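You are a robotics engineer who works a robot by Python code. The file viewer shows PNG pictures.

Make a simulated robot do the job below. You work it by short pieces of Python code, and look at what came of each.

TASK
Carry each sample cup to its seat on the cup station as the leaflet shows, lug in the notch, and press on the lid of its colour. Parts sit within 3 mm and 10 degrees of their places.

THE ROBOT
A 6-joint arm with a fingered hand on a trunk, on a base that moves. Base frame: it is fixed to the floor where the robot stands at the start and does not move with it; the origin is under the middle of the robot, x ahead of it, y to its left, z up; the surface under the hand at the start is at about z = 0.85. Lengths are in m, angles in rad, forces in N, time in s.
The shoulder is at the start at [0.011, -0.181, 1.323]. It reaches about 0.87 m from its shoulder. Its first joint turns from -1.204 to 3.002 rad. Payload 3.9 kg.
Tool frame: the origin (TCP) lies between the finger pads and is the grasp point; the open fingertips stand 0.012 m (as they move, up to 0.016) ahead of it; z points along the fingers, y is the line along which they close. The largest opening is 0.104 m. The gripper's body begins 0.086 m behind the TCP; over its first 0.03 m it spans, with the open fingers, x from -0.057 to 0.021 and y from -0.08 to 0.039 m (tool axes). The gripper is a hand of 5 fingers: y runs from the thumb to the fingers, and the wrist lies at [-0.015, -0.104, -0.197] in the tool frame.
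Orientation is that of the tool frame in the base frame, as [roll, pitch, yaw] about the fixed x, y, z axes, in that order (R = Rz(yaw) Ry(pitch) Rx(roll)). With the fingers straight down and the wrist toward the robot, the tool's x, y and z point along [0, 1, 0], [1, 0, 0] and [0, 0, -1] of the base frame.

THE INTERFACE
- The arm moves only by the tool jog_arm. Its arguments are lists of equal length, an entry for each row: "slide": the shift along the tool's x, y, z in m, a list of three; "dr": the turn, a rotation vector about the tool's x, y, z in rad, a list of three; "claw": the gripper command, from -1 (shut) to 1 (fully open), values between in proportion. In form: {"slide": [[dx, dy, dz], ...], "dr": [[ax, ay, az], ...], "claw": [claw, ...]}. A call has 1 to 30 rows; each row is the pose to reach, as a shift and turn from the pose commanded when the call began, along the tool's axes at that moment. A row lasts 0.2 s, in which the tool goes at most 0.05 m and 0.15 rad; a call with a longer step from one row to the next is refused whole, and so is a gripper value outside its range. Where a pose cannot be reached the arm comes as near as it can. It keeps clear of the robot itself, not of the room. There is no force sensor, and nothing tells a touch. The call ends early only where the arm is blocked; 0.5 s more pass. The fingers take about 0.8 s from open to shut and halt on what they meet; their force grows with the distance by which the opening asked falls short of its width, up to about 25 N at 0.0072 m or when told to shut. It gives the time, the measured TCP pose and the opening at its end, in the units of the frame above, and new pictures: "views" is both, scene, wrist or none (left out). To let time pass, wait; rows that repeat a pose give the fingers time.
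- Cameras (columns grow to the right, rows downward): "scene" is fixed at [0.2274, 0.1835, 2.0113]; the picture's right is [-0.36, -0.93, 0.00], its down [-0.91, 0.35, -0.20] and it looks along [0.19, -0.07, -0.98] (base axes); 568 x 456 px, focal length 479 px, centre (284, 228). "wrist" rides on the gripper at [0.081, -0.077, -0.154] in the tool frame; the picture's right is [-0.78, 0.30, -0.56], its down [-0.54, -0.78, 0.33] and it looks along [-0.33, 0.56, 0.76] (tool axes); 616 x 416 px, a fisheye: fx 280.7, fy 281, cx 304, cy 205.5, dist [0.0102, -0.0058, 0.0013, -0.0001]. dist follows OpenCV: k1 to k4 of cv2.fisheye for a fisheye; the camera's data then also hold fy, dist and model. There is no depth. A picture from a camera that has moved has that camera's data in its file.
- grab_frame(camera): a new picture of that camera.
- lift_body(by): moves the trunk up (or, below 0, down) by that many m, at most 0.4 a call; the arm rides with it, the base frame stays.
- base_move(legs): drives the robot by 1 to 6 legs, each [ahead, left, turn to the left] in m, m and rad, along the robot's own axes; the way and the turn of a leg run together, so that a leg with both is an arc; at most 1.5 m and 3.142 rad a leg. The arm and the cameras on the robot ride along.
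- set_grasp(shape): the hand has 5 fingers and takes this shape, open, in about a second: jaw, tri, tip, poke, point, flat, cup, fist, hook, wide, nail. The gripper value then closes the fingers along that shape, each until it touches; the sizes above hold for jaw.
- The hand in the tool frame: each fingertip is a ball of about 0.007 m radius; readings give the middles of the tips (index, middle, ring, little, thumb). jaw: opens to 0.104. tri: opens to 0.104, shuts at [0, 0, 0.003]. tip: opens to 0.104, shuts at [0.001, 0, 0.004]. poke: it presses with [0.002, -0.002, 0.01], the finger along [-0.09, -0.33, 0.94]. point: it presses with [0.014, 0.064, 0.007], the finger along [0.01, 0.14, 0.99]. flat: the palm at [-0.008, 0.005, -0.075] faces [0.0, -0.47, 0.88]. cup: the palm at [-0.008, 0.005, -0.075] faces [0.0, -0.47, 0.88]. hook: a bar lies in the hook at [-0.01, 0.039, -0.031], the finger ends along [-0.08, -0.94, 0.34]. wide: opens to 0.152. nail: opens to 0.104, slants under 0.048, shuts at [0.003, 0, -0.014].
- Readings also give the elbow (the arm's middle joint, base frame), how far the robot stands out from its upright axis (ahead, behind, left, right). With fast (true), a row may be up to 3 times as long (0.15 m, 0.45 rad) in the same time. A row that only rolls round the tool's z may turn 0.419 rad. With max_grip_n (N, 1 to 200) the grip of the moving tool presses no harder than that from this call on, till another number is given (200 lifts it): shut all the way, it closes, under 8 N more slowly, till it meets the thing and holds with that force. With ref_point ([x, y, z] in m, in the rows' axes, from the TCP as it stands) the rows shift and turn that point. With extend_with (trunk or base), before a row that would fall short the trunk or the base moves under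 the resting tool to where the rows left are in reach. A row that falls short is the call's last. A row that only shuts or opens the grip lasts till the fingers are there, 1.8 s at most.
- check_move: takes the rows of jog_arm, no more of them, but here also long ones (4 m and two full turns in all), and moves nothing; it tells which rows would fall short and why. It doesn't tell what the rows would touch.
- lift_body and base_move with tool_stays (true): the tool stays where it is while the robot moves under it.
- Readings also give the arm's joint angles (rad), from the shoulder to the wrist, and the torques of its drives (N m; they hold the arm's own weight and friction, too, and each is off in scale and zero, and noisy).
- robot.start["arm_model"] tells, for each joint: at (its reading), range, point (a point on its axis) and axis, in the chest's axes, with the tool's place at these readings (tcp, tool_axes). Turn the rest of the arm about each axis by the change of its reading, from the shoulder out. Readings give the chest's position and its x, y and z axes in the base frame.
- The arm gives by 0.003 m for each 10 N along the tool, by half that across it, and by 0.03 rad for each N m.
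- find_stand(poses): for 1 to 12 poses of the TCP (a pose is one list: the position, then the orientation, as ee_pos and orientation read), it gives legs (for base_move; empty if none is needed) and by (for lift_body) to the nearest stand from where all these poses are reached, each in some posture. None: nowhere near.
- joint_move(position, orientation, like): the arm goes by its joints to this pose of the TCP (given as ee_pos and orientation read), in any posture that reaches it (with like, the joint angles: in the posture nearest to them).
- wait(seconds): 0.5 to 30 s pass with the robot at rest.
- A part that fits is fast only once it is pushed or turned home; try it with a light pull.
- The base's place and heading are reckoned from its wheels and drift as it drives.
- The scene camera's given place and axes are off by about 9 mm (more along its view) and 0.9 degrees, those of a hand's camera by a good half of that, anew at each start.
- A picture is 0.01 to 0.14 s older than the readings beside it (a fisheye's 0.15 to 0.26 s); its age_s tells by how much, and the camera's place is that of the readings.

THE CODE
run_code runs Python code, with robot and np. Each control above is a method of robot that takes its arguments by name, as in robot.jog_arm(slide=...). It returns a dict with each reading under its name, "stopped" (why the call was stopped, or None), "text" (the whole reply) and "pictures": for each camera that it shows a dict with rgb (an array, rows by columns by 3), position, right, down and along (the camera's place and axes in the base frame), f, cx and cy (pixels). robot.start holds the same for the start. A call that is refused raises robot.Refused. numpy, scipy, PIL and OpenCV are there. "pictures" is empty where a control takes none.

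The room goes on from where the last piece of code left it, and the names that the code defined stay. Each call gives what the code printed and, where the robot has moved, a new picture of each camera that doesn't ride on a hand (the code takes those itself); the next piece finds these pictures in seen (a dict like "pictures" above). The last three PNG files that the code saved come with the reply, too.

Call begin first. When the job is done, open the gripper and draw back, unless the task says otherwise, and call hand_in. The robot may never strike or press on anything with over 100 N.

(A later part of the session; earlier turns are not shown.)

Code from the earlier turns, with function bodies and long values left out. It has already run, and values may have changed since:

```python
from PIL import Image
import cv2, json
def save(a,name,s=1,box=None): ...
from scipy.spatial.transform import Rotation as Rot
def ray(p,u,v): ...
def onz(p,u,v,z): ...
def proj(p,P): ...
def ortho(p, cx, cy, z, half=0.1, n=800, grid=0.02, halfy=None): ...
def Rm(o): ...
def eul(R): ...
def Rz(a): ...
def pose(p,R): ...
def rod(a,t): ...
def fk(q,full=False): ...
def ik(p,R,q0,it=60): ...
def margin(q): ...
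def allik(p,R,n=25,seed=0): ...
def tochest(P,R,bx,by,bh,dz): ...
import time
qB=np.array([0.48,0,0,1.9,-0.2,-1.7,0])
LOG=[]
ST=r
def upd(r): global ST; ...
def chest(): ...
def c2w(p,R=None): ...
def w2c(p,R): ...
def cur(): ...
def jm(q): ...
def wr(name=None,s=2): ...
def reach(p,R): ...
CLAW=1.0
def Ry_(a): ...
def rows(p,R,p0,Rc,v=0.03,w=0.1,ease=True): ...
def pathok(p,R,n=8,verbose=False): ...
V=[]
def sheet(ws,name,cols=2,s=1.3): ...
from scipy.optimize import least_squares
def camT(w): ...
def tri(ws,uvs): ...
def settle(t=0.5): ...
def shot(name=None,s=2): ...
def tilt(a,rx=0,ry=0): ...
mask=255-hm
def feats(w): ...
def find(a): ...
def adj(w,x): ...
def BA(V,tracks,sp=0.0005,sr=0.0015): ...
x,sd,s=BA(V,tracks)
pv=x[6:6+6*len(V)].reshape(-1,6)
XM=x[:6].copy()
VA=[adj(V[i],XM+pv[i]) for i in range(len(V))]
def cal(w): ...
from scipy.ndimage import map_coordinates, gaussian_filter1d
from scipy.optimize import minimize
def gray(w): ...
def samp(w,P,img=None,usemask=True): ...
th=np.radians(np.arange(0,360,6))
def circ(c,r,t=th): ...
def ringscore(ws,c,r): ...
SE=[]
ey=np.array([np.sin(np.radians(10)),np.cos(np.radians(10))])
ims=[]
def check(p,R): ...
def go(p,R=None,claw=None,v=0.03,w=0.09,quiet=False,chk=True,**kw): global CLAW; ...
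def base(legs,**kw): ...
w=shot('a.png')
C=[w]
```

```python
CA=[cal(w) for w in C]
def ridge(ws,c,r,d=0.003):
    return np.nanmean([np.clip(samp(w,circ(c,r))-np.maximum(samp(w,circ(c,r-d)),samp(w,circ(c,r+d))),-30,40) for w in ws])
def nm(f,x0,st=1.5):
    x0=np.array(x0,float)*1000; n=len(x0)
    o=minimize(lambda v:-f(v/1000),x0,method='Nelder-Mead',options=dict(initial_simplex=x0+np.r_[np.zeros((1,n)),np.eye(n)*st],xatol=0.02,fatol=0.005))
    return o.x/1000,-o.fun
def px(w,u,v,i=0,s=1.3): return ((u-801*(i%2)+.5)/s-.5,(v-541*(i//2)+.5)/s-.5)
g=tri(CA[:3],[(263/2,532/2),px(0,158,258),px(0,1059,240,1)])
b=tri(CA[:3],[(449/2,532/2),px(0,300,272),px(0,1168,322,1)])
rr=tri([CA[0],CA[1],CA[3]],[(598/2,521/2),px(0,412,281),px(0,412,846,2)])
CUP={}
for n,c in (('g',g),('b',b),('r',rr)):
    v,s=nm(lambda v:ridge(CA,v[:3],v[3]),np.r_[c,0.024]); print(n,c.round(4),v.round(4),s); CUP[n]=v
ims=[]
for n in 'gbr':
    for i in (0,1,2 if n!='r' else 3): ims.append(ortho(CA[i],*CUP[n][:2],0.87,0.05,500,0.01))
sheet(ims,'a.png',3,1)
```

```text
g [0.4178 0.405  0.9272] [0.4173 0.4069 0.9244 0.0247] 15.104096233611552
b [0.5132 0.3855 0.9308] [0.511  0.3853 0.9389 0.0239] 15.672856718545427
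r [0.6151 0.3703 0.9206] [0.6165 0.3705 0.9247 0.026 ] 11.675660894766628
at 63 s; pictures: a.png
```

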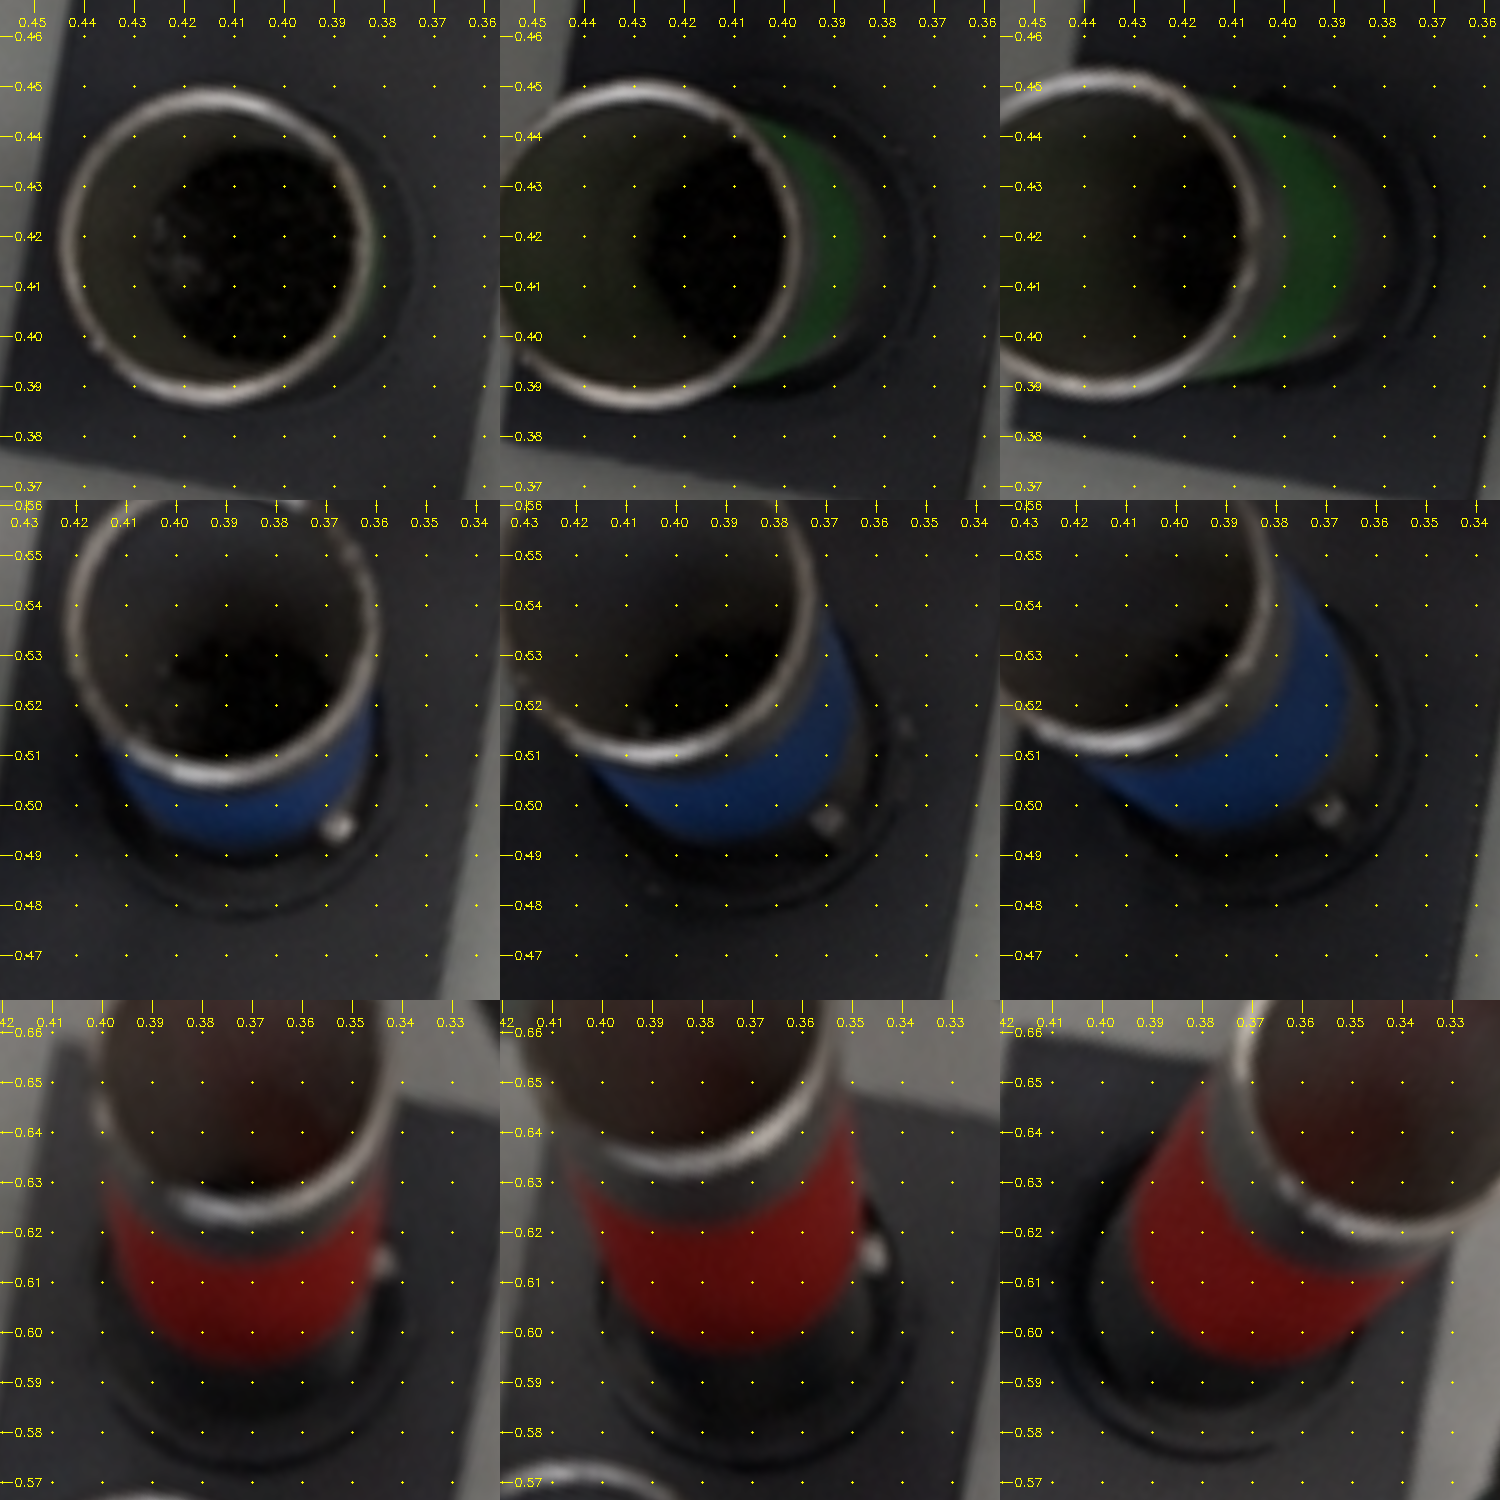

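```python
def ridgepts(w,c,r,span=0.006,t=th,mode='ridge',minc=8,img=None):
    rs=np.linspace(r-span,r+span,49); out=[]
    P=np.stack([circ(c,q,t) for q in rs],1); v=samp(w,P,img)
    for k in range(len(t)):
        a=v[k]
        if np.isnan(a).any(): continue
        if mode=='ridge': f=-gaussian_filter1d(a,4,order=2,mode='nearest')*40
        elif mode=='fall': f=-gaussian_filter1d(a,2.5,order=1,mode='nearest')*8
        else: f=gaussian_filter1d(a,2.5,order=1,mode='nearest')*8
        j=f.argmax()
        if 1<j<47 and f[j]>minc: out.append(proj(w,P[k,j]))
    return np.array(out).reshape(-1,2)
def rays(w,uv): return np.array([ray(w,*p) for p in uv]).reshape(-1,3)
def fitcirc(ws,v0,span=0.006,fixr=None,fixz=None,mode='ridge',it=3,minc=8,imgs=None):
    v=np.array(v0,float)
    for k in range(it):
        D=[rays(w,ridgepts(w,v[:3],v[3],span if k==0 else min(span,0.004),mode=mode,minc=minc,img=None if imgs is None else imgs[i])) for i,w in enumerate(ws)]
        def res(u):
            out=[]
            for w,d in zip(ws,D):
                o=np.array(w['position']); P=o+d*((u[2]-o[2])/d[:,2])[:,None]
                out.append(np.hypot(P[:,0]-u[0],P[:,1]-u[1])-u[3])
            if fixr: out.append([(u[3]-fixr)*300])
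            if fixz: out.append([(u[2]-fixz)*300])
            return np.concatenate(out)*1000
        s=least_squares(res,v,loss='soft_l1',f_scale=0.4,x_scale=1e-3); v=s.x
    return v,np.median(np.abs(s.fun)).round(2),[len(d) for d in D]
ims=[]
for n,c in (('g',g),('b',b),('r',rr)):
    v,e,k=fitcirc(CA,np.r_[c[:2],0.93,0.024]); print(n,v.round(4),e,k); CUP[n]=v
    for w in CA:
        try: print('   ',fitcirc([w],v,fixz=v[2]))
        except Exception as ex: pass
        ims.append(ortho(w,*v[:3],0.04,400,0.01))
sheet(ims,'a.png',4,1)
```

```text
g [0.4173 0.4072 0.9263 0.0247] 0.92 [60, 53, 54, 33]
    (array([0.41644298, 0.40567311, 0.92633896, 0.02482862]), np.float64(0.18), [60])
    (array([0.41727531, 0.40763399, 0.92633896, 0.02490731]), np.float64(0.17), [53])
    (array([0.41911929, 0.40745064, 0.92633896, 0.02497279]), np.float64(0.17), [53])
    (array([0.41696003, 0.40792952, 0.92633896, 0.02449837]), np.float64(0.2), [33])
b [0.516  0.3879 0.927  0.0249] 0.86 [58, 46, 52, 27]
    (array([0.51462024, 0.38647746, 0.9270177 , 0.0248181 ]), np.float64(0.17), [59])
    (array([0.51592124, 0.38807919, 0.9270177 , 0.02485214]), np.float64(0.19), [46])
    (array([0.5180332 , 0.38780572, 0.9270177 , 0.0249661 ]), np.float64(0.2), [52])
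    (array([0.51569062, 0.3889289 , 0.9270177 , 0.02465064]), np.float64(0.18), [28])
r [0.6157 0.3713 0.9249 0.025 ] 0.59 [39, 28, 0, 28]
    (array([0.6149369 , 0.37083999, 0.92485901, 0.02503054]), np.float64(0.17), [38])
    (array([0.6182479 , 0.37448848, 0.92485901, 0.02706642]), np.float64(0.43), [27])
    (array([0.61566222, 0.3712503 , 0.92485901, 0.02500653]), np.float64(0.0), [0])
    (array([0.6161081 , 0.37130696, 0.92485901, 0.02542371]), np.float64(0.17), [29])
at 63 s; pictures: a.png
```

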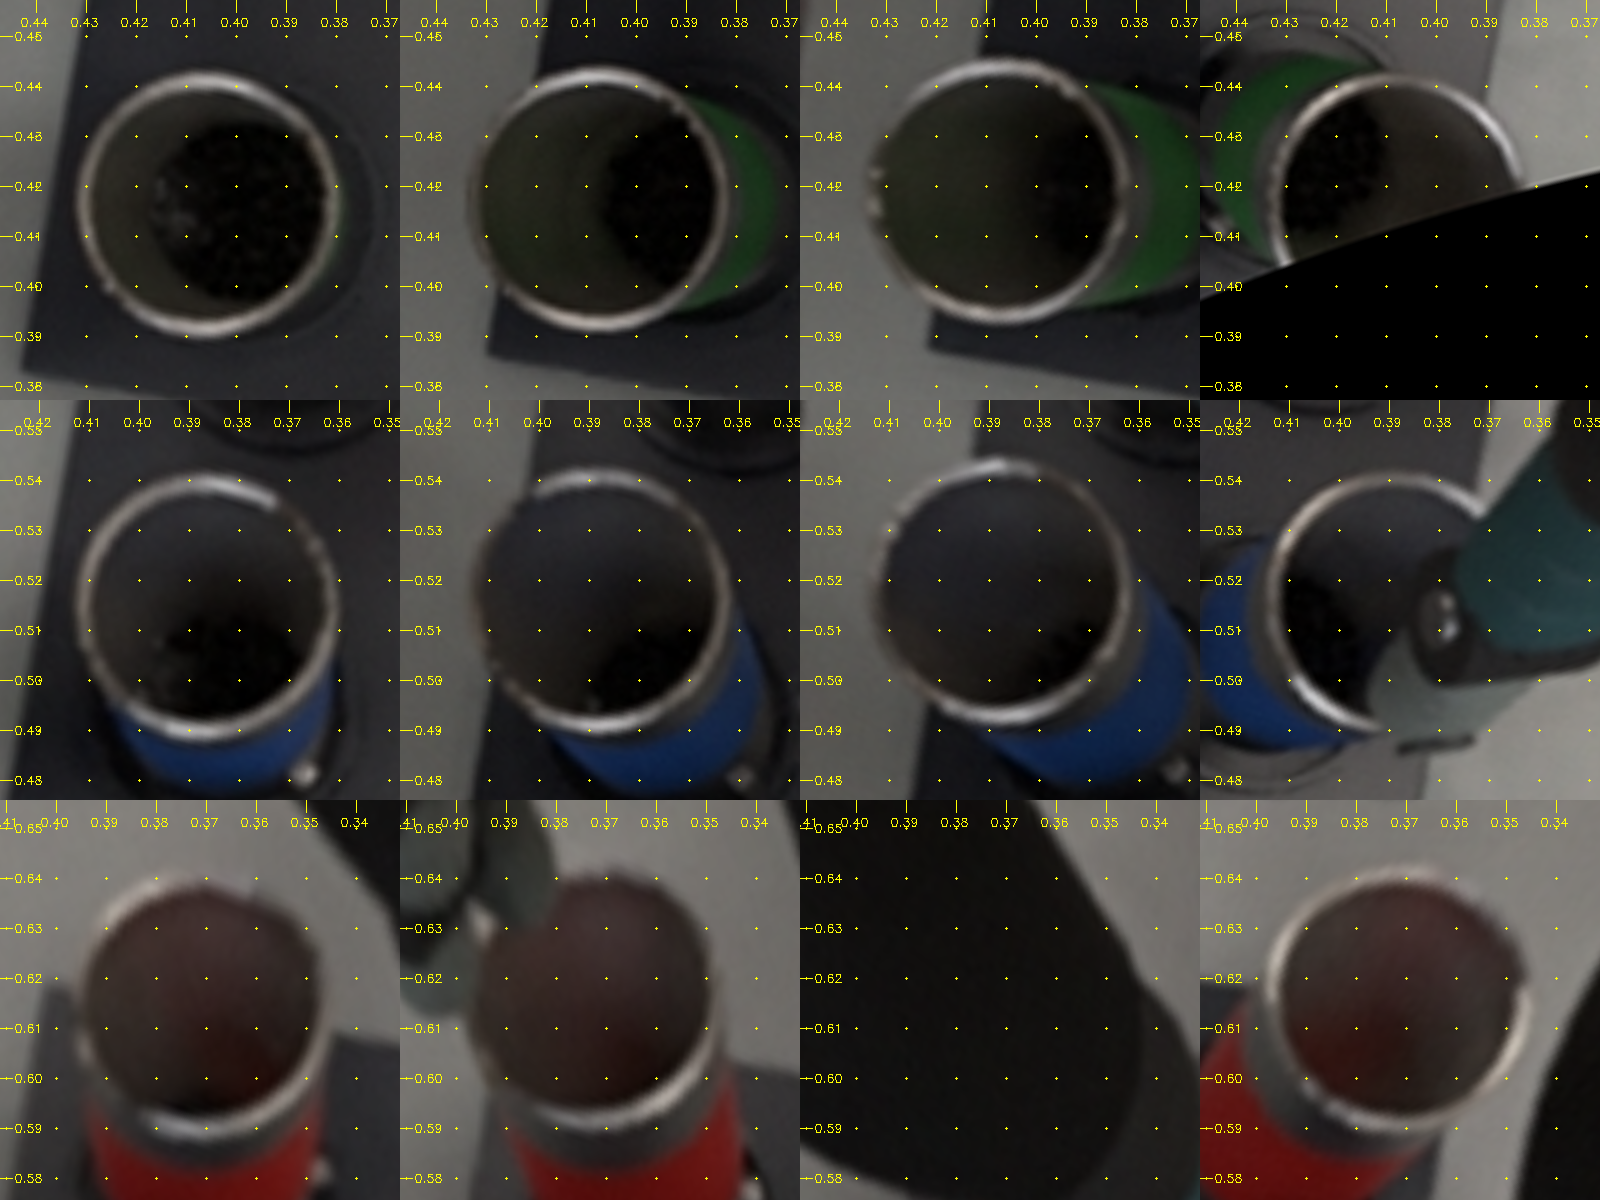

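```python
def score(poses,bx,by,bh,dz=0):
    m=9; q=qB; qs=[]
    for P,a in poses:
        q=ik(*tochest(P,Ry_(a) if np.isscalar(a) else a,bx,by,np.radians(bh),dz),q,30)
        if q is None: return -1,None
        m=min(m,margin(q),q[1]+0.1,q[3]-0.7); qs.append(q)
    return m,qs
def col(xy,z0,z1,a): return [([*xy[:2],z0],a),([*xy[:2],z1],a)]
jobs={'bpick':col(CUP['b'],0.905,1.03,45),'bplace':col(SE[0],0.93,1.03,-10),
'gpick0':col(CUP['g'],0.905,1.03,0),'gpick20':col(CUP['g'],0.905,1.03,20),'gplace40':col(SE[2],1.0,1.08,40),'gplace60':col(SE[2],1.0,1.08,60),
'rpick':col(CUP['r'],0.905,1.03,85),'rplace':col(SE[1],0.96,1.1,-10)}
t=time.time()
for b in ((0,0.2),(-0.06,0.2),(-0.1,0.2)):
    print(b)
    for n,ps in jobs.items():
        print('  %9s'%n,' '.join('%d:%.2f'%(h,s) for h in range(-20,91,10) for s in [score(ps,*b,h)[0]] if s>0.05))
print(time.time()-t)
```

```text
(0, 0.2)
      bpick 50:0.24 60:0.26
     bplace 
     gpick0 
    gpick20 
   gplace40 0:0.10
   gplace60 0:0.22
      rpick 30:0.13 40:0.32 50:0.44 60:0.70
     rplace 
(-0.06, 0.2)
      bpick 40:0.12 50:0.36 60:0.43
     bplace 30:0.07
     gpick0 60:0.07
    gpick20 60:0.15 70:0.09
   gplace40 0:0.25
   gplace60 0:0.20
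      rpick 40:0.07 50:0.38 60:0.58
     rplace 
(-0.1, 0.2)
      bpick 40:0.18 50:0.42 60:0.57
     bplace 30:0.16 40:0.08
     gpick0 60:0.10
    gpick20 60:0.18 70:0.23
   gplace40 0:0.18 10:0.34
   gplace60 0:0.12 10:0.48
      rpick 60:0.28 70:0.46
     rplace 
7.083535671234131
at 63 s; pictures: none, as the robot has not moved
```

```python
def cw(w): return 2*w/0.104-1
go([0.53,0.39,1.01],Ry_(30))
go([*CUP['b'][:2],0.96],Ry_(65),claw=cw(0.078))
w=cal(shot('a.png')); print(ST['text'])
v,e,k=fitcirc([w],CUP['b'],fixr=0.0249); print(v.round(4),e,k)
v,e,k=fitcirc([w],CUP['b'],fixz=0.9265); print(v.round(4),e,k)
```

```text
t 65.6 pos [0.5295, 0.3886, 1.0089] err [-0.5 -1.4 -1.1] deg [-0.02  0.03 -0.08] w 0.102 q [0.347, 0.026, 0.0, 1.95, -0.171, -1.67, 0.251]
t 68.5 pos [0.5174, 0.3897, 0.9617] err [1.4 1.8 1.7] deg [ 0.03  0.11 -0.07] w 0.0801 q [0.237, 0.241, 0.0, 1.95, 0.393, -1.536, -0.148]
time_s: 69.0
ee_pos: [0.5176, 0.3896, 0.9619]
orientation: [-3.139, 0.001, 2.701]
width: 0.0801
shape: tri
fingertips: [[0.0084, 0.0461, 0.0033], [-0.0082, 0.0465, 0.0043], [-0.0253, -0.0066, -0.0554], [-0.0356, -0.0083, -0.062], [0.0005, -0.0457, 0.0036]]
joint angles: [0.239, 0.241, 0.0, 1.951, 0.391, -1.536, -0.148]
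joint torques: [12.35, 4.01, -0.69, 6.38, -0.56, 0.77, -0.16]
elbow: [0.2706, 0.1126, 1.0167]
trunk travel left (down, up): [-0.425, 0.032]
robot x, y, heading: [0.0012, 0.1969, 0.85]
stands out: [0.562, 0.326, 0.284, 0.346]
chest position: [-0.0164, 0.1745, 1.3214]
chest axes: [[0.6634, 0.7483, -0.0041], [-0.7483, 0.6634, 0.0025], [0.0046, 0.0014, 1.0]]
[0.518  0.3883 0.9269 0.0249] 0.32 [53]
[0.5183 0.3884 0.9265 0.0249] 0.32 [53]
at 69 s; pictures: scene, a.png
```

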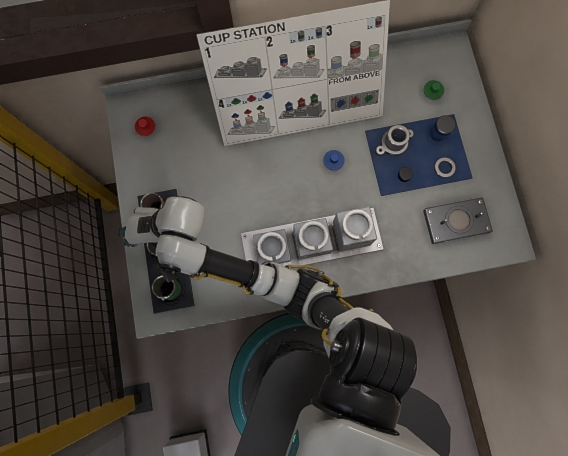

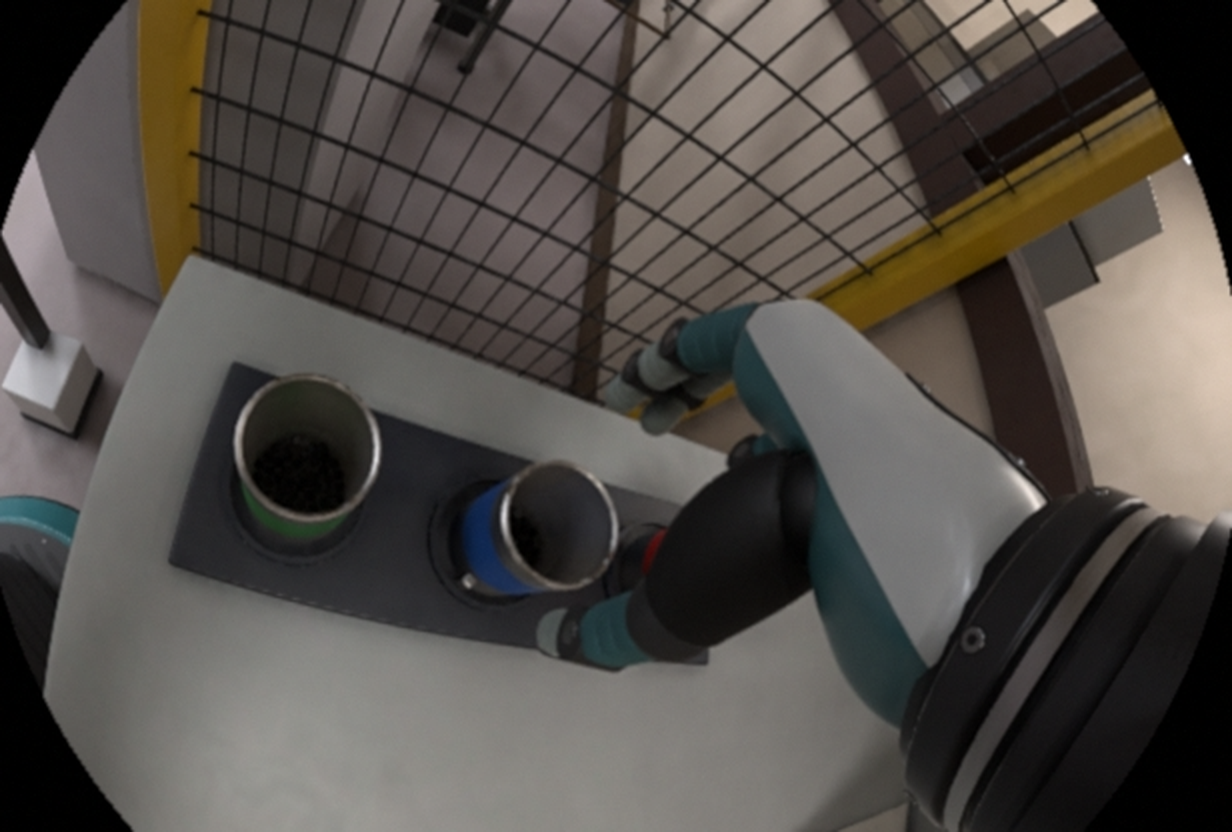

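```python
Ms=[]
for w_ in LOG[-8:]:
    p,R=w_['tcp']; c,Cm=camT(w_); Ms.append(np.r_[R.T@(c-p),Rot.from_matrix(R.T@Cm).as_rotvec()])
Ms=np.array(Ms); print(Ms.round(4)); MT=Ms.mean(0); print(MT,Ms.std(0))
def toolcam(w):
    Cm=Rot.from_rotvec(MT[3:]).as_matrix(); o=dict(w); o.update(position=MT[:3],right=Cm[:,0],down=Cm[:,1],along=Cm[:,2]); return adj(o,XM)
def toolpose(wraw):
    c,Cm=camT(wraw); R=Cm@Rot.from_rotvec(MT[3:]).as_matrix().T; return c-R@MT[:3],R
def overlay(w,Ps,name,box=(200,150,400,350),s=5,rad=None):
    im=cv2.resize(w['rgb'][box[1]:box[3],box[0]:box[2]],None,fx=s,fy=s,interpolation=cv2.INTER_CUBIC)
    im=(255*(im/255.)**0.7).astype(np.uint8)
    for P in Ps:
        uv=(proj(w,P)-box[:2]+.5)*s
        r=1 if rad is None else int(rad/np.linalg.norm(P-w['position'])*w['f']*s)
        cv2.circle(im,tuple(int(a) for a in uv),r,(255,255,0),1)
    if name: Image.fromarray(im).save(name)
    return im
wt=toolcam(LOG[-1]); _=overlay(wt,np.array(ST['fingertips']),'a.png',rad=0.007)
```

```text
[[ 0.0821 -0.0776 -0.153  -0.673   0.6726  2.5087]
 [ 0.0817 -0.0773 -0.1531 -0.6753  0.6692  2.5071]
 [ 0.0822 -0.0756 -0.1533 -0.6737  0.6697  2.5058]
 [ 0.0809 -0.0786 -0.1542 -0.6708  0.6717  2.5069]
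 [ 0.0814 -0.0768 -0.1545 -0.6705  0.6703  2.5085]
 [ 0.0817 -0.0783 -0.1537 -0.6756  0.6739  2.5072]
 [ 0.0825 -0.0756 -0.1537 -0.676   0.6714  2.5075]
 [ 0.081  -0.076  -0.1527 -0.6738  0.6718  2.507 ]]
[ 0.08168926 -0.07697347 -0.15353422 -0.67360999  0.67132514  2.50734712] [0.00052259 0.00109117 0.00057222 0.00194129 0.00144529 0.00087961]
at 69 s; pictures: a.png
```

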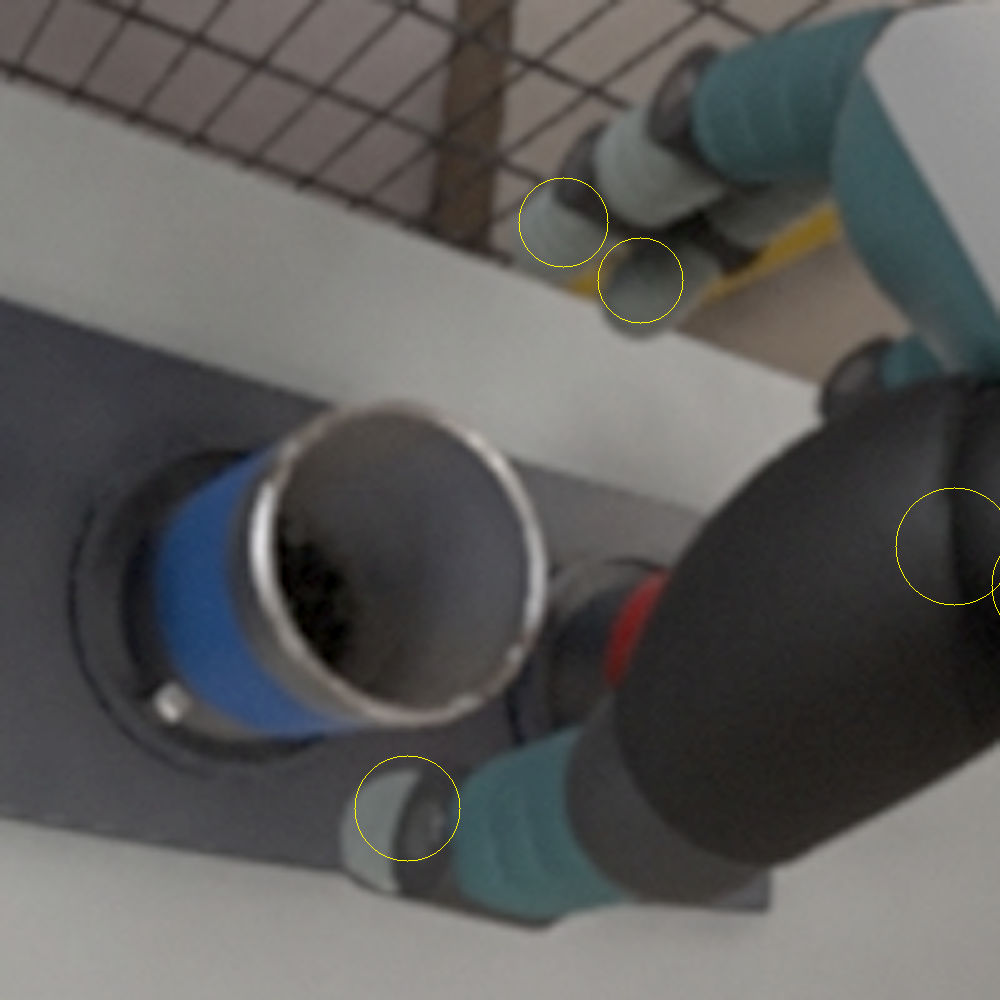

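```python
go([0.5172,0.388,0.911],Ry_(65),v=0.015)
w=shot(); wt=toolcam(w); w=cal(w)
v,e,k=fitcirc([w],[0.518,0.388,0.9265,0.0249],fixr=0.0249); print(v.round(4),e,k)
p,R=toolpose(LOG[-1]); print(p.round(4),'in tool',(R.T@(v[:3]-p)).round(4))
_=overlay(wt,np.array(ST['fingertips']),'a.png',rad=0.007)
```

```text
t 71.0 pos [0.515, 0.3888, 0.9106] err [-2.2  0.8 -0.4] deg [-0.11  0.11  0.33] w 0.0801 q [0.18, 0.222, 0.0, 1.857, 0.379, -1.395, -0.206]
[0.5137 0.3869 0.9318 0.0249] 0.19 [21]
[0.5165 0.3885 0.9104] in tool [ 0.0019 -0.0027 -0.0213]
at 72 s; pictures: scene, a.png
```

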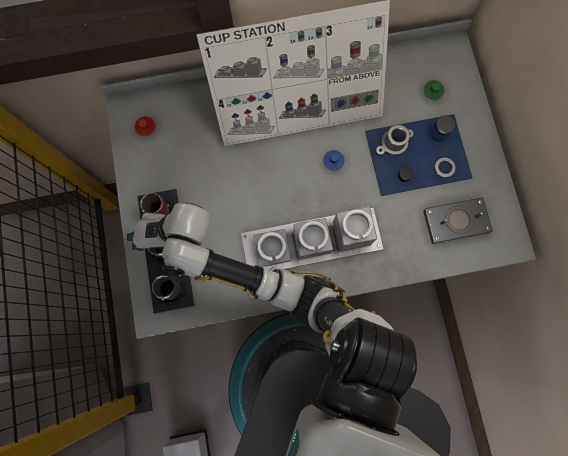

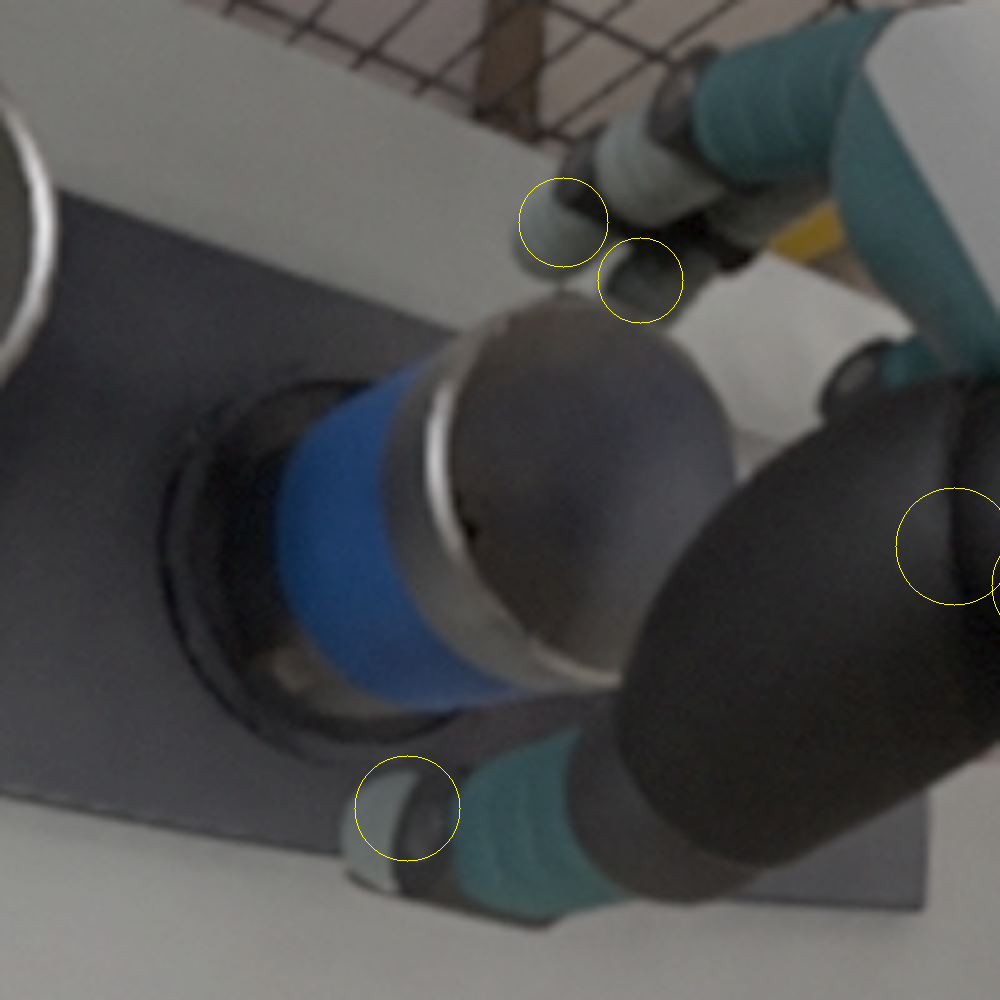

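```python
def grip(c,n=None,rows_=1):
    global CLAW
    CLAW=c; kw={} if n is None else dict(max_grip_n=n)
    r=upd(robot.jog_arm(slide=[[0,0,0]]*rows_,dr=[[0,0,0]]*rows_,claw=[c]*rows_,**kw))
    print('grip',r['time_s'],r['stopped'],'w',r['width'],r['fingertips'],r['ee_pos']); return r
grip(cw(0.06)); grip(-1,14)
w1=shot(); i1=overlay(toolcam(w1),np.array(ST['fingertips']),None,rad=0.007,s=4)
def rel(d,**kw):
    # pure relative shift in world axes (keeps the commanded pose chain)
    p0,Rc=cur(); v=kw.pop('v',0.01); dz=kw.pop('dz',0); rv=np.array(kw.pop('rv',[0,0,dz]),float)
    sl,dr=rows(p0+np.array(d),Rot.from_rotvec(np.radians(rv)).as_matrix()@Rc,p0,Rc,v,0.05)
    r=upd(robot.jog_arm(slide=sl.tolist(),dr=dr.tolist(),claw=[CLAW]*len(sl),**kw))
    pe,Re=cur(); print('rel t',r['time_s'],r['stopped'],r['ee_pos'],'moved',((pe-p0)*1000).round(1),'w',r['width'],'tq',r['joint torques']); return r
rel([0,0,0.04])
w2=shot(); i2=overlay(toolcam(w2),np.array(ST['fingertips']),None,rad=0.007,s=4)
sheet([i1,i2],'a.png',2,1); print(ST['fingertips'])
```

```text
grip 73.0 None w 0.06 [[0.0076, 0.0368, 0.0039], [-0.0081, 0.037, 0.0037], [-0.0253, -0.0066, -0.0554], [-0.0368, -0.0081, -0.061], [0.0006, -0.0383, 0.0024]] [0.515, 0.3888, 0.9106]
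grip 74.6 None w 0.0444 [[0.0098, 0.0288, 0.0037], [-0.0091, 0.0292, 0.0044], [-0.0258, -0.0073, -0.0609], [-0.0358, -0.0068, -0.0673], [0.0012, -0.0303, 0.003]] [0.5152, 0.389, 0.9102]
rel t 77.0 None [0.5158, 0.3879, 0.9508] moved [ 0.6 -1.1 40.6] w 0.0437 tq [13.44, 4.87, 0.08, 7.85, -0.61, 0.94, -0.1]
[[0.0098, 0.0288, 0.0037], [-0.0091, 0.0292, 0.0044], [-0.0251, -0.0037, -0.0651], [-0.0365, -0.0049, -0.0692], [0.0006, -0.0298, 0.0027]]
at 78 s; pictures: scene, a.png
```

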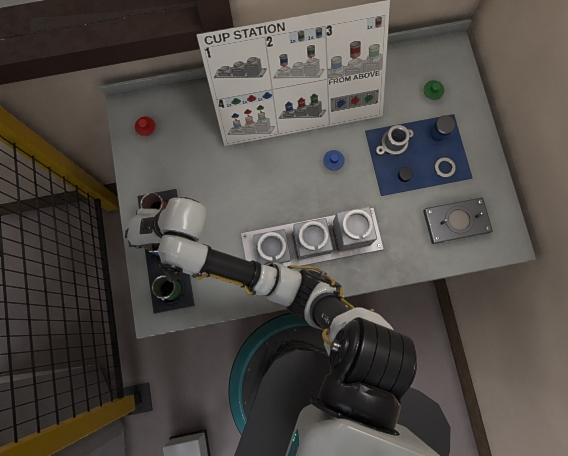

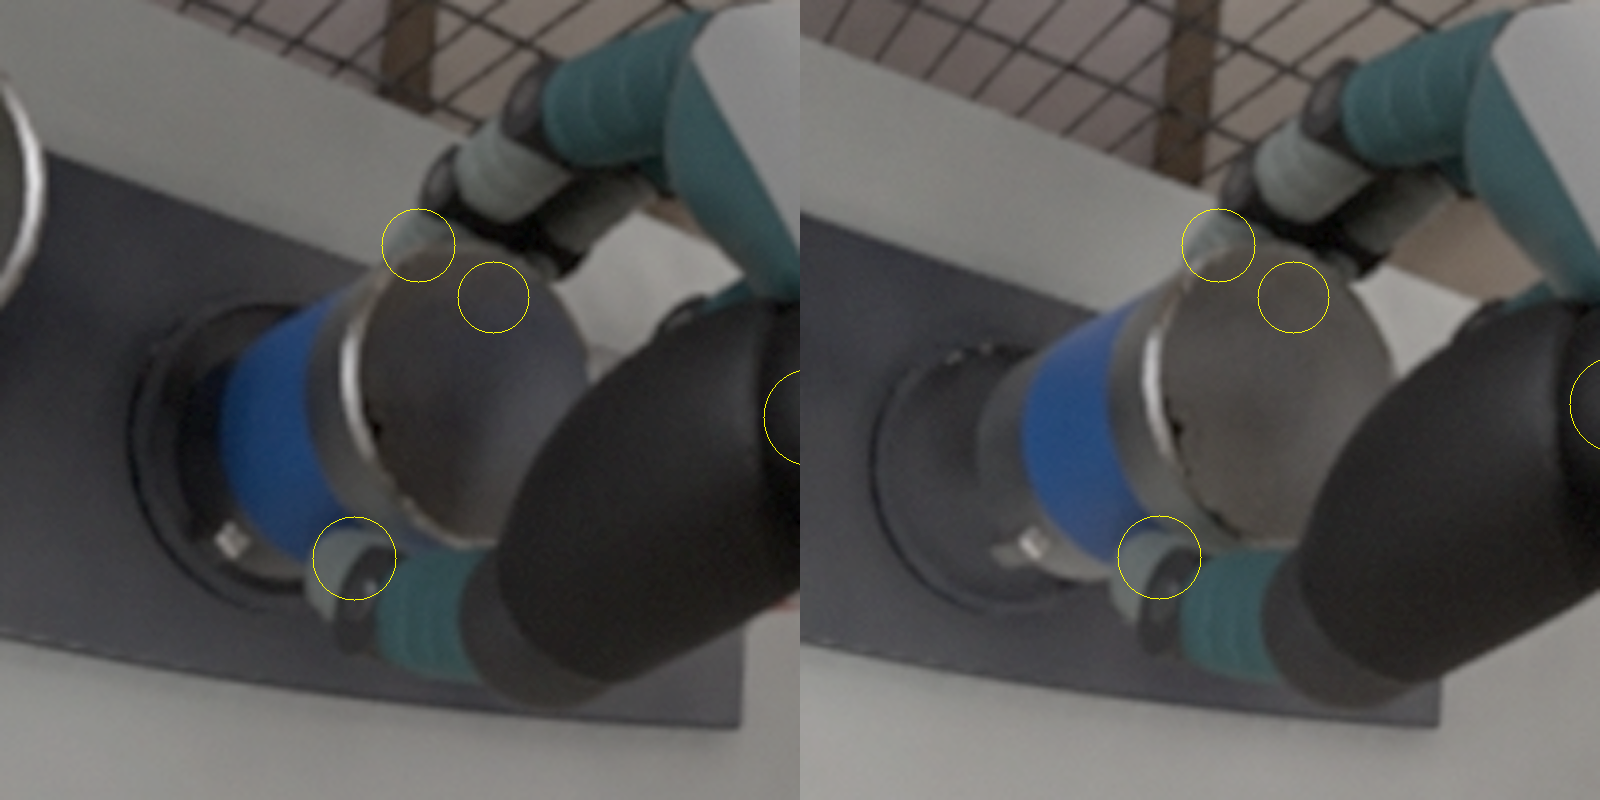

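```python
def chroma(w,n):
    a=w['rgb'].astype(float); r,g,b=a[...,0],a[...,1],a[...,2]
    return {'b':b-(r+g)/2,'r':r-(g+b)/2,'g':(g-(r+b)/2)*1.6}[n]
def bandfit(ws,n,v0,fix={},span=0.006,it=3,up=1):
    # v: cx,cy,R,z1,z2 ; up=+1 world, -1 tool frame
    v=np.array(v0,float); imgs=[chroma(w,n) for w in ws]
    for k in range(it):
        obs_=[]
        for w,img in zip(ws,imgs):
            o=np.array(w['position']); az=np.arctan2(o[1]-v[1],o[0]-v[0]); dist=np.hypot(*(o[:2]-v[:2]))
            if dist<0.05: continue
            lim=np.arccos(v[2]/dist); t=az+np.linspace(-lim,lim,41)*0.85; ss=np.linspace(-span,span,61)*(1 if k==0 else 0.7)
            def edge(P,sign,kind):
                val=samp(w,P,img,False); 
                for a,Pk in zip(val,P):
                    if np.isnan(a).any(): continue
                    f=sign*gaussian_filter1d(a,3,order=1,mode='nearest'); j=f.argmax(); 
                    ins,out=(a[-8:],a[:8]) if sign>0 else (a[:8],a[-8:])
                    if 4<j<56 and ins.mean()>14 and out.mean()<0.35*ins.mean()+3: obs_.append((w,ray(w,*proj(w,Pk[j])),kind))
            for zi,sg in ((3,1),(4,-1)):
                edge(np.stack([circ([v[0],v[1],v[zi]+s_*up],v[2],t) for s_ in ss],1),sg,zi)
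            for sd_ in (1,-1):
                zs=np.linspace(v[3],v[4],14)[2:-2]; a_=az+sd_*lim
                edge(np.array([[[v[0]+(v[2]+s_*0.7)*np.cos(a_),v[1]+(v[2]+s_*0.7)*np.sin(a_),z] for s_ in ss] for z in zs]),-1,0)
        O=np.array([w['position'] for w,_,_ in obs_]); D=np.array([d for _,d,_ in obs_]); K=np.array([k_ for _,_,k_ in obs_])
        def res(u):
            z=np.where(K==3,u[3],u[4]); P=O+D*((z-O[:,2])/D[:,2])[:,None]
            e1=np.hypot(P[:,0]-u[0],P[:,1]-u[1])-u[2]
            e0=np.abs((u[0]-O[:,0])*D[:,1]-(u[1]-O[:,1])*D[:,0])/np.hypot(D[:,0],D[:,1])-u[2]
            return np.r_[np.where(K==0,e0,e1)*1000,[f(u)*1000 for f in fix]]
        s=least_squares(res,v,loss='soft_l1',f_scale=0.3,x_scale=1e-3); v=s.x
    return v,np.median(np.abs(s.fun)).round(2),np.bincount(K,minlength=5)[[0,3,4]]
def unwrap(w,c,r,z0,z1,a0,a1,s=12):
    zs=np.linspace(z0,z1,int(abs(z1-z0)*1000*s)); an=np.radians(np.linspace(a0,a1,int(abs(a1-a0)*5)))
    P=np.stack([circ([c[0],c[1],z],r,an) for z in zs]); uv=proj(w,P).astype(np.float32)
    im=cv2.remap(w['rgb'],uv[...,0],uv[...,1],cv2.INTER_CUBIC); im=(255*(im/255.)**0.7).astype(np.uint8)
    for a in range(int(np.ceil(min(a0,a1)/10))*10,int(max(a0,a1))+1,10):
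        x_=int((a-a0)/(a1-a0)*im.shape[1]); cv2.line(im,(x_,0),(x_,10),(255,255,0),1); cv2.putText(im,str(a),(x_-12,22),0,0.4,(255,255,0),1)
        for z in np.arange(np.ceil(min(z0,z1)*100),max(z0,z1)*100)/100:
            y_=int((z-z0)/(z1-z0)*im.shape[0]); cv2.circle(im,(x_,y_),1,(255,255,0),-1); cv2.putText(im,'%.2f'%z,(0,y_+4),0,0.4,(255,255,0),1)
    return im
hov=cal(LOG[-4]); low=cal(LOG[-3])
for w in (CA[1],CA[2],CA[3],hov,low):
    print(bandfit([w],'b',[0.517,0.388,0.024,0.88,0.914],fix=[lambda u:(u[2]-0.024)*30]))
print(bandfit([CA[1],CA[2],CA[3],hov,low],'b',[0.517,0.388,0.024,0.88,0.914]))
sheet([unwrap(w,c,0.024,0.935,0.845,170,270,10) for w,c in ((CA[2],(0.518,0.3878)),(hov,(0.5182,0.3884)),(cal(w1),(0.517,0.3884)))],'a.png',3,1)
```

```text
(array([0.51241271, 0.38549071, 0.02399984, 0.88983851, 0.92121825]), np.float64(0.2), array([ 1, 25, 40]))
(array([0.50972797, 0.37994347, 0.02399978, 0.90452143, 0.93407426]), np.float64(0.2), array([ 9, 37, 39]))
(array([0.51487306, 0.39045571, 0.0239999 , 0.88545464, 0.91481634]), np.float64(0.17), array([ 0,  0, 33]))
(array([0.51008373, 0.38537054, 0.02399986, 0.90033253, 0.92961047]), np.float64(0.14), array([ 8, 33, 38]))
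(array([0.51009225, 0.38499372, 0.02399985, 0.89278278, 0.92273809]), np.float64(0.14), array([10, 41, 39]))
(array([0.51743069, 0.38821553, 0.02534648, 0.88084844, 0.91177439]), np.float64(0.48), array([ 34, 131, 159]))
at 78 s; pictures: a.png
```

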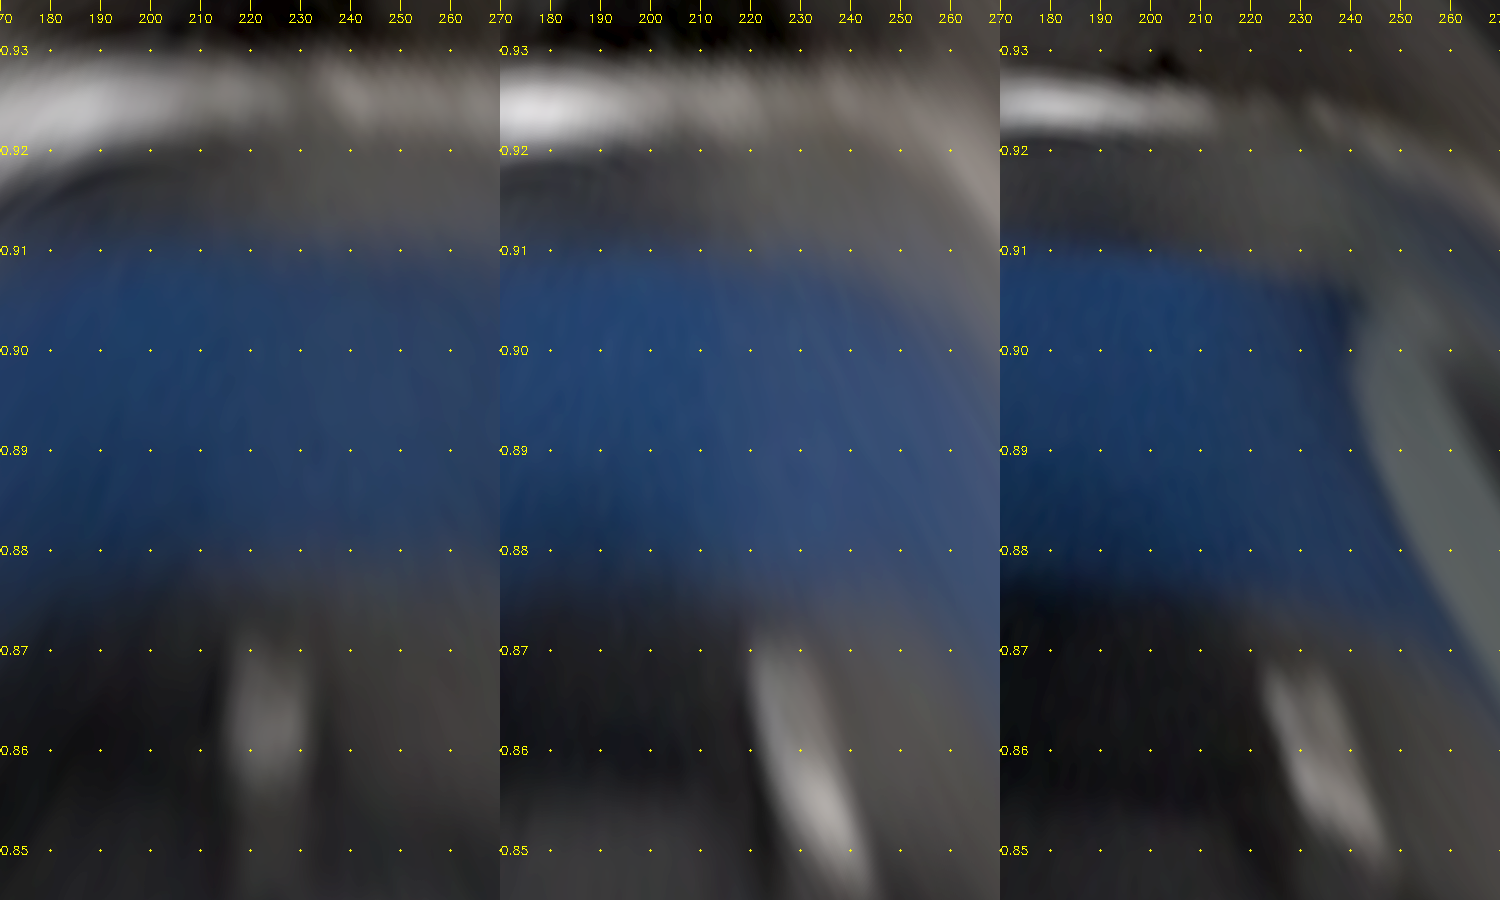

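```python
def fitheld(wraw,n,v0=(0,0,0.0253,0.030,-0.001),fixxy=None):
    wt=toolcam(wraw)
    fx=[lambda u:(u[2]-0.0253)*30]
    return bandfit([wt],n,v0,fix=fx,up=-1,span=0.006)
for w in (LOG[-3],w1,w2): print(fitheld(w,'b'))
def blob(w,uv,rad=4):
    g_=gray(w); u0,v0=int(round(uv[0])),int(round(uv[1])); a=g_[v0-rad:v0+rad+1,u0-rad:u0+rad+1]
    a=np.clip(a-(a.max()+np.median(a))/2+0.25*(a.max()-np.median(a)),0,None); yy,xx=np.mgrid[-rad:rad+1,-rad:rad+1]
    return np.array([u0+(a*xx).sum()/a.sum(),v0+(a*yy).sum()/a.sum()])
ws=[CA[0],CA[1],CA[2],hov,cal(w1)]; P=np.array([0.4975,0.369,0.872])
uvs=[blob(w,blob(w,proj(w,P))) for w in ws]; P=tri(ws,uvs); print(P,[(proj(w,P)-u).round(1) for w,u in zip(ws,uvs)])
d=P[:2]-[0.5174,0.3882]; print(np.hypot(*d),np.degrees(np.arctan2(d[1],d[0]))%360)
wt=toolcam(w2); uv=blob(wt,blob(wt,(200+233/4,150+542/4))); print(uv)
for z in (0.036,0.038,0.04): Q=onz(wt,*uv,z); print(Q.round(4),np.hypot(*Q[:2]),np.degrees(np.arctan2(Q[1],Q[0])))
```

```text
(array([ 0.00013182, -0.00166852,  0.02529986,  0.02709116, -0.00443512]), np.float64(0.14), array([10, 40, 39]))
(array([ 0.00023399, -0.00316075,  0.02529988,  0.02576991, -0.00577353]), np.float64(0.15), array([ 6, 34, 30]))
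(array([-0.00119937, -0.00194169,  0.02529988,  0.02892106, -0.00297881]), np.float64(0.15), array([ 6, 34, 30]))
[0.49540482 0.36737575 0.87633196] [array([ 1. , -0.4]), array([0.3, 0.7]), array([-1. , -0.7]), array([-1.1,  0.4]), array([ 1.1, -0.8])]
0.03028922924646673 223.43359691662982
[257.14894795 286.47674419]
[ 0.0095 -0.029   0.036 ] 0.030501511923974954 -71.81991527276958
[ 0.0088 -0.0284  0.038 ] 0.029739012246265954 -72.85768745205468
[ 0.008  -0.0279  0.04  ] 0.0289867802352812 -73.94969580482235
at 78 s; pictures: none, as the robot has not moved
```

```python
Cm=Rot.from_rotvec(MT[3:]).as_matrix(); XM0=XM.copy(); XM[:3]+=Cm.T@np.array([0.0004,0.0018,0])
for b in ((-0.1,0.2,25),(-0.1,0.2,30),(-0.08,0.2,28)):
    print(b,score(col(SE[0],0.93,1.03,10.5),*b))
go([0.516,0.388,1.03],Ry_(58),v=0.02)
h=ST['robot x, y, heading'][2]; d=Rz(-h)@np.array([-0.1,0,0])
base([[d[0],d[1],0],[0,0,np.radians(28)-h]])
w=shot('a.png'); print(ST['text'])
```

```text
(-0.1, 0.2, 25) (np.float64(0.16812030187163068), [array([ 0.0716568 ,  0.0681203 ,  0.        ,  2.00463637, -0.09223504,
       -1.45200349,  0.25221252]), array([ 0.25146061,  0.08530512,  0.        ,  2.16378009, -0.07183819,
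       -1.78901712,  0.2210282 ])])
(-0.1, 0.2, 30) (np.float64(0.21419733953471076), [array([-0.01707479,  0.21676293,  0.        ,  2.07050119, -0.0246539 ,
       -1.45148018,  0.40753895]), array([ 0.15553703,  0.28160998,  0.        ,  2.24488417,  0.05399923,
       -1.79293266,  0.41300071])])
(-0.08, 0.2, 28) (np.float64(0.18644469522013374), [array([-0.02680055,  0.12032239,  0.        ,  2.10317755, -0.08433458,
       -1.46439798,  0.32985204]), array([ 0.16172721,  0.15578544,  0.        ,  2.27351148, -0.04158234,
       -1.8206853 ,  0.30683278])])
t 79.1 pos [0.5176, 0.3889, 1.0308] err [1.6 0.9 0.8] deg [ 0.52  0.22 -0.29] w 0.0437 q [0.34, 0.237, 0.0, 2.061, 0.333, -1.73, 0.002]
base [-0.1001, 0.2002, 0.481] None [0.4501, 0.1917, 1.0294] [0.552, 0.301, 0.297, 0.335]
time_s: 82.1
ee_pos: [0.4502, 0.1914, 1.0294]
orientation: [3.139, -0.004, 2.219]
width: 0.0435
shape: tri
fingertips: [[0.008, 0.0292, 0.0038], [-0.0091, 0.0292, 0.0044], [-0.0251, -0.0037, -0.0651], [-0.0365, -0.0049, -0.0692], [0.0009, -0.0297, 0.0028]]
joint angles: [0.34, 0.232, 0.0, 2.061, 0.325, -1.733, -0.003]
joint torques: [13.87, 3.43, -0.21, 6.29, -0.62, 0.97, -0.12]
elbow: [0.1483, 0.0395, 1.0312]
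trunk travel left (down, up): [-0.425, 0.032]
robot x, y, heading: [-0.1001, 0.2002, 0.482]
stands out: [0.552, 0.301, 0.297, 0.336]
chest position: [-0.1252, 0.1826, 1.3224]
chest axes: [[0.8849, 0.4657, -0.0044], [-0.4657, 0.8849, 0.0026], [0.0051, -0.0003, 1.0]]
at 82 s; pictures: scene, a.png
```

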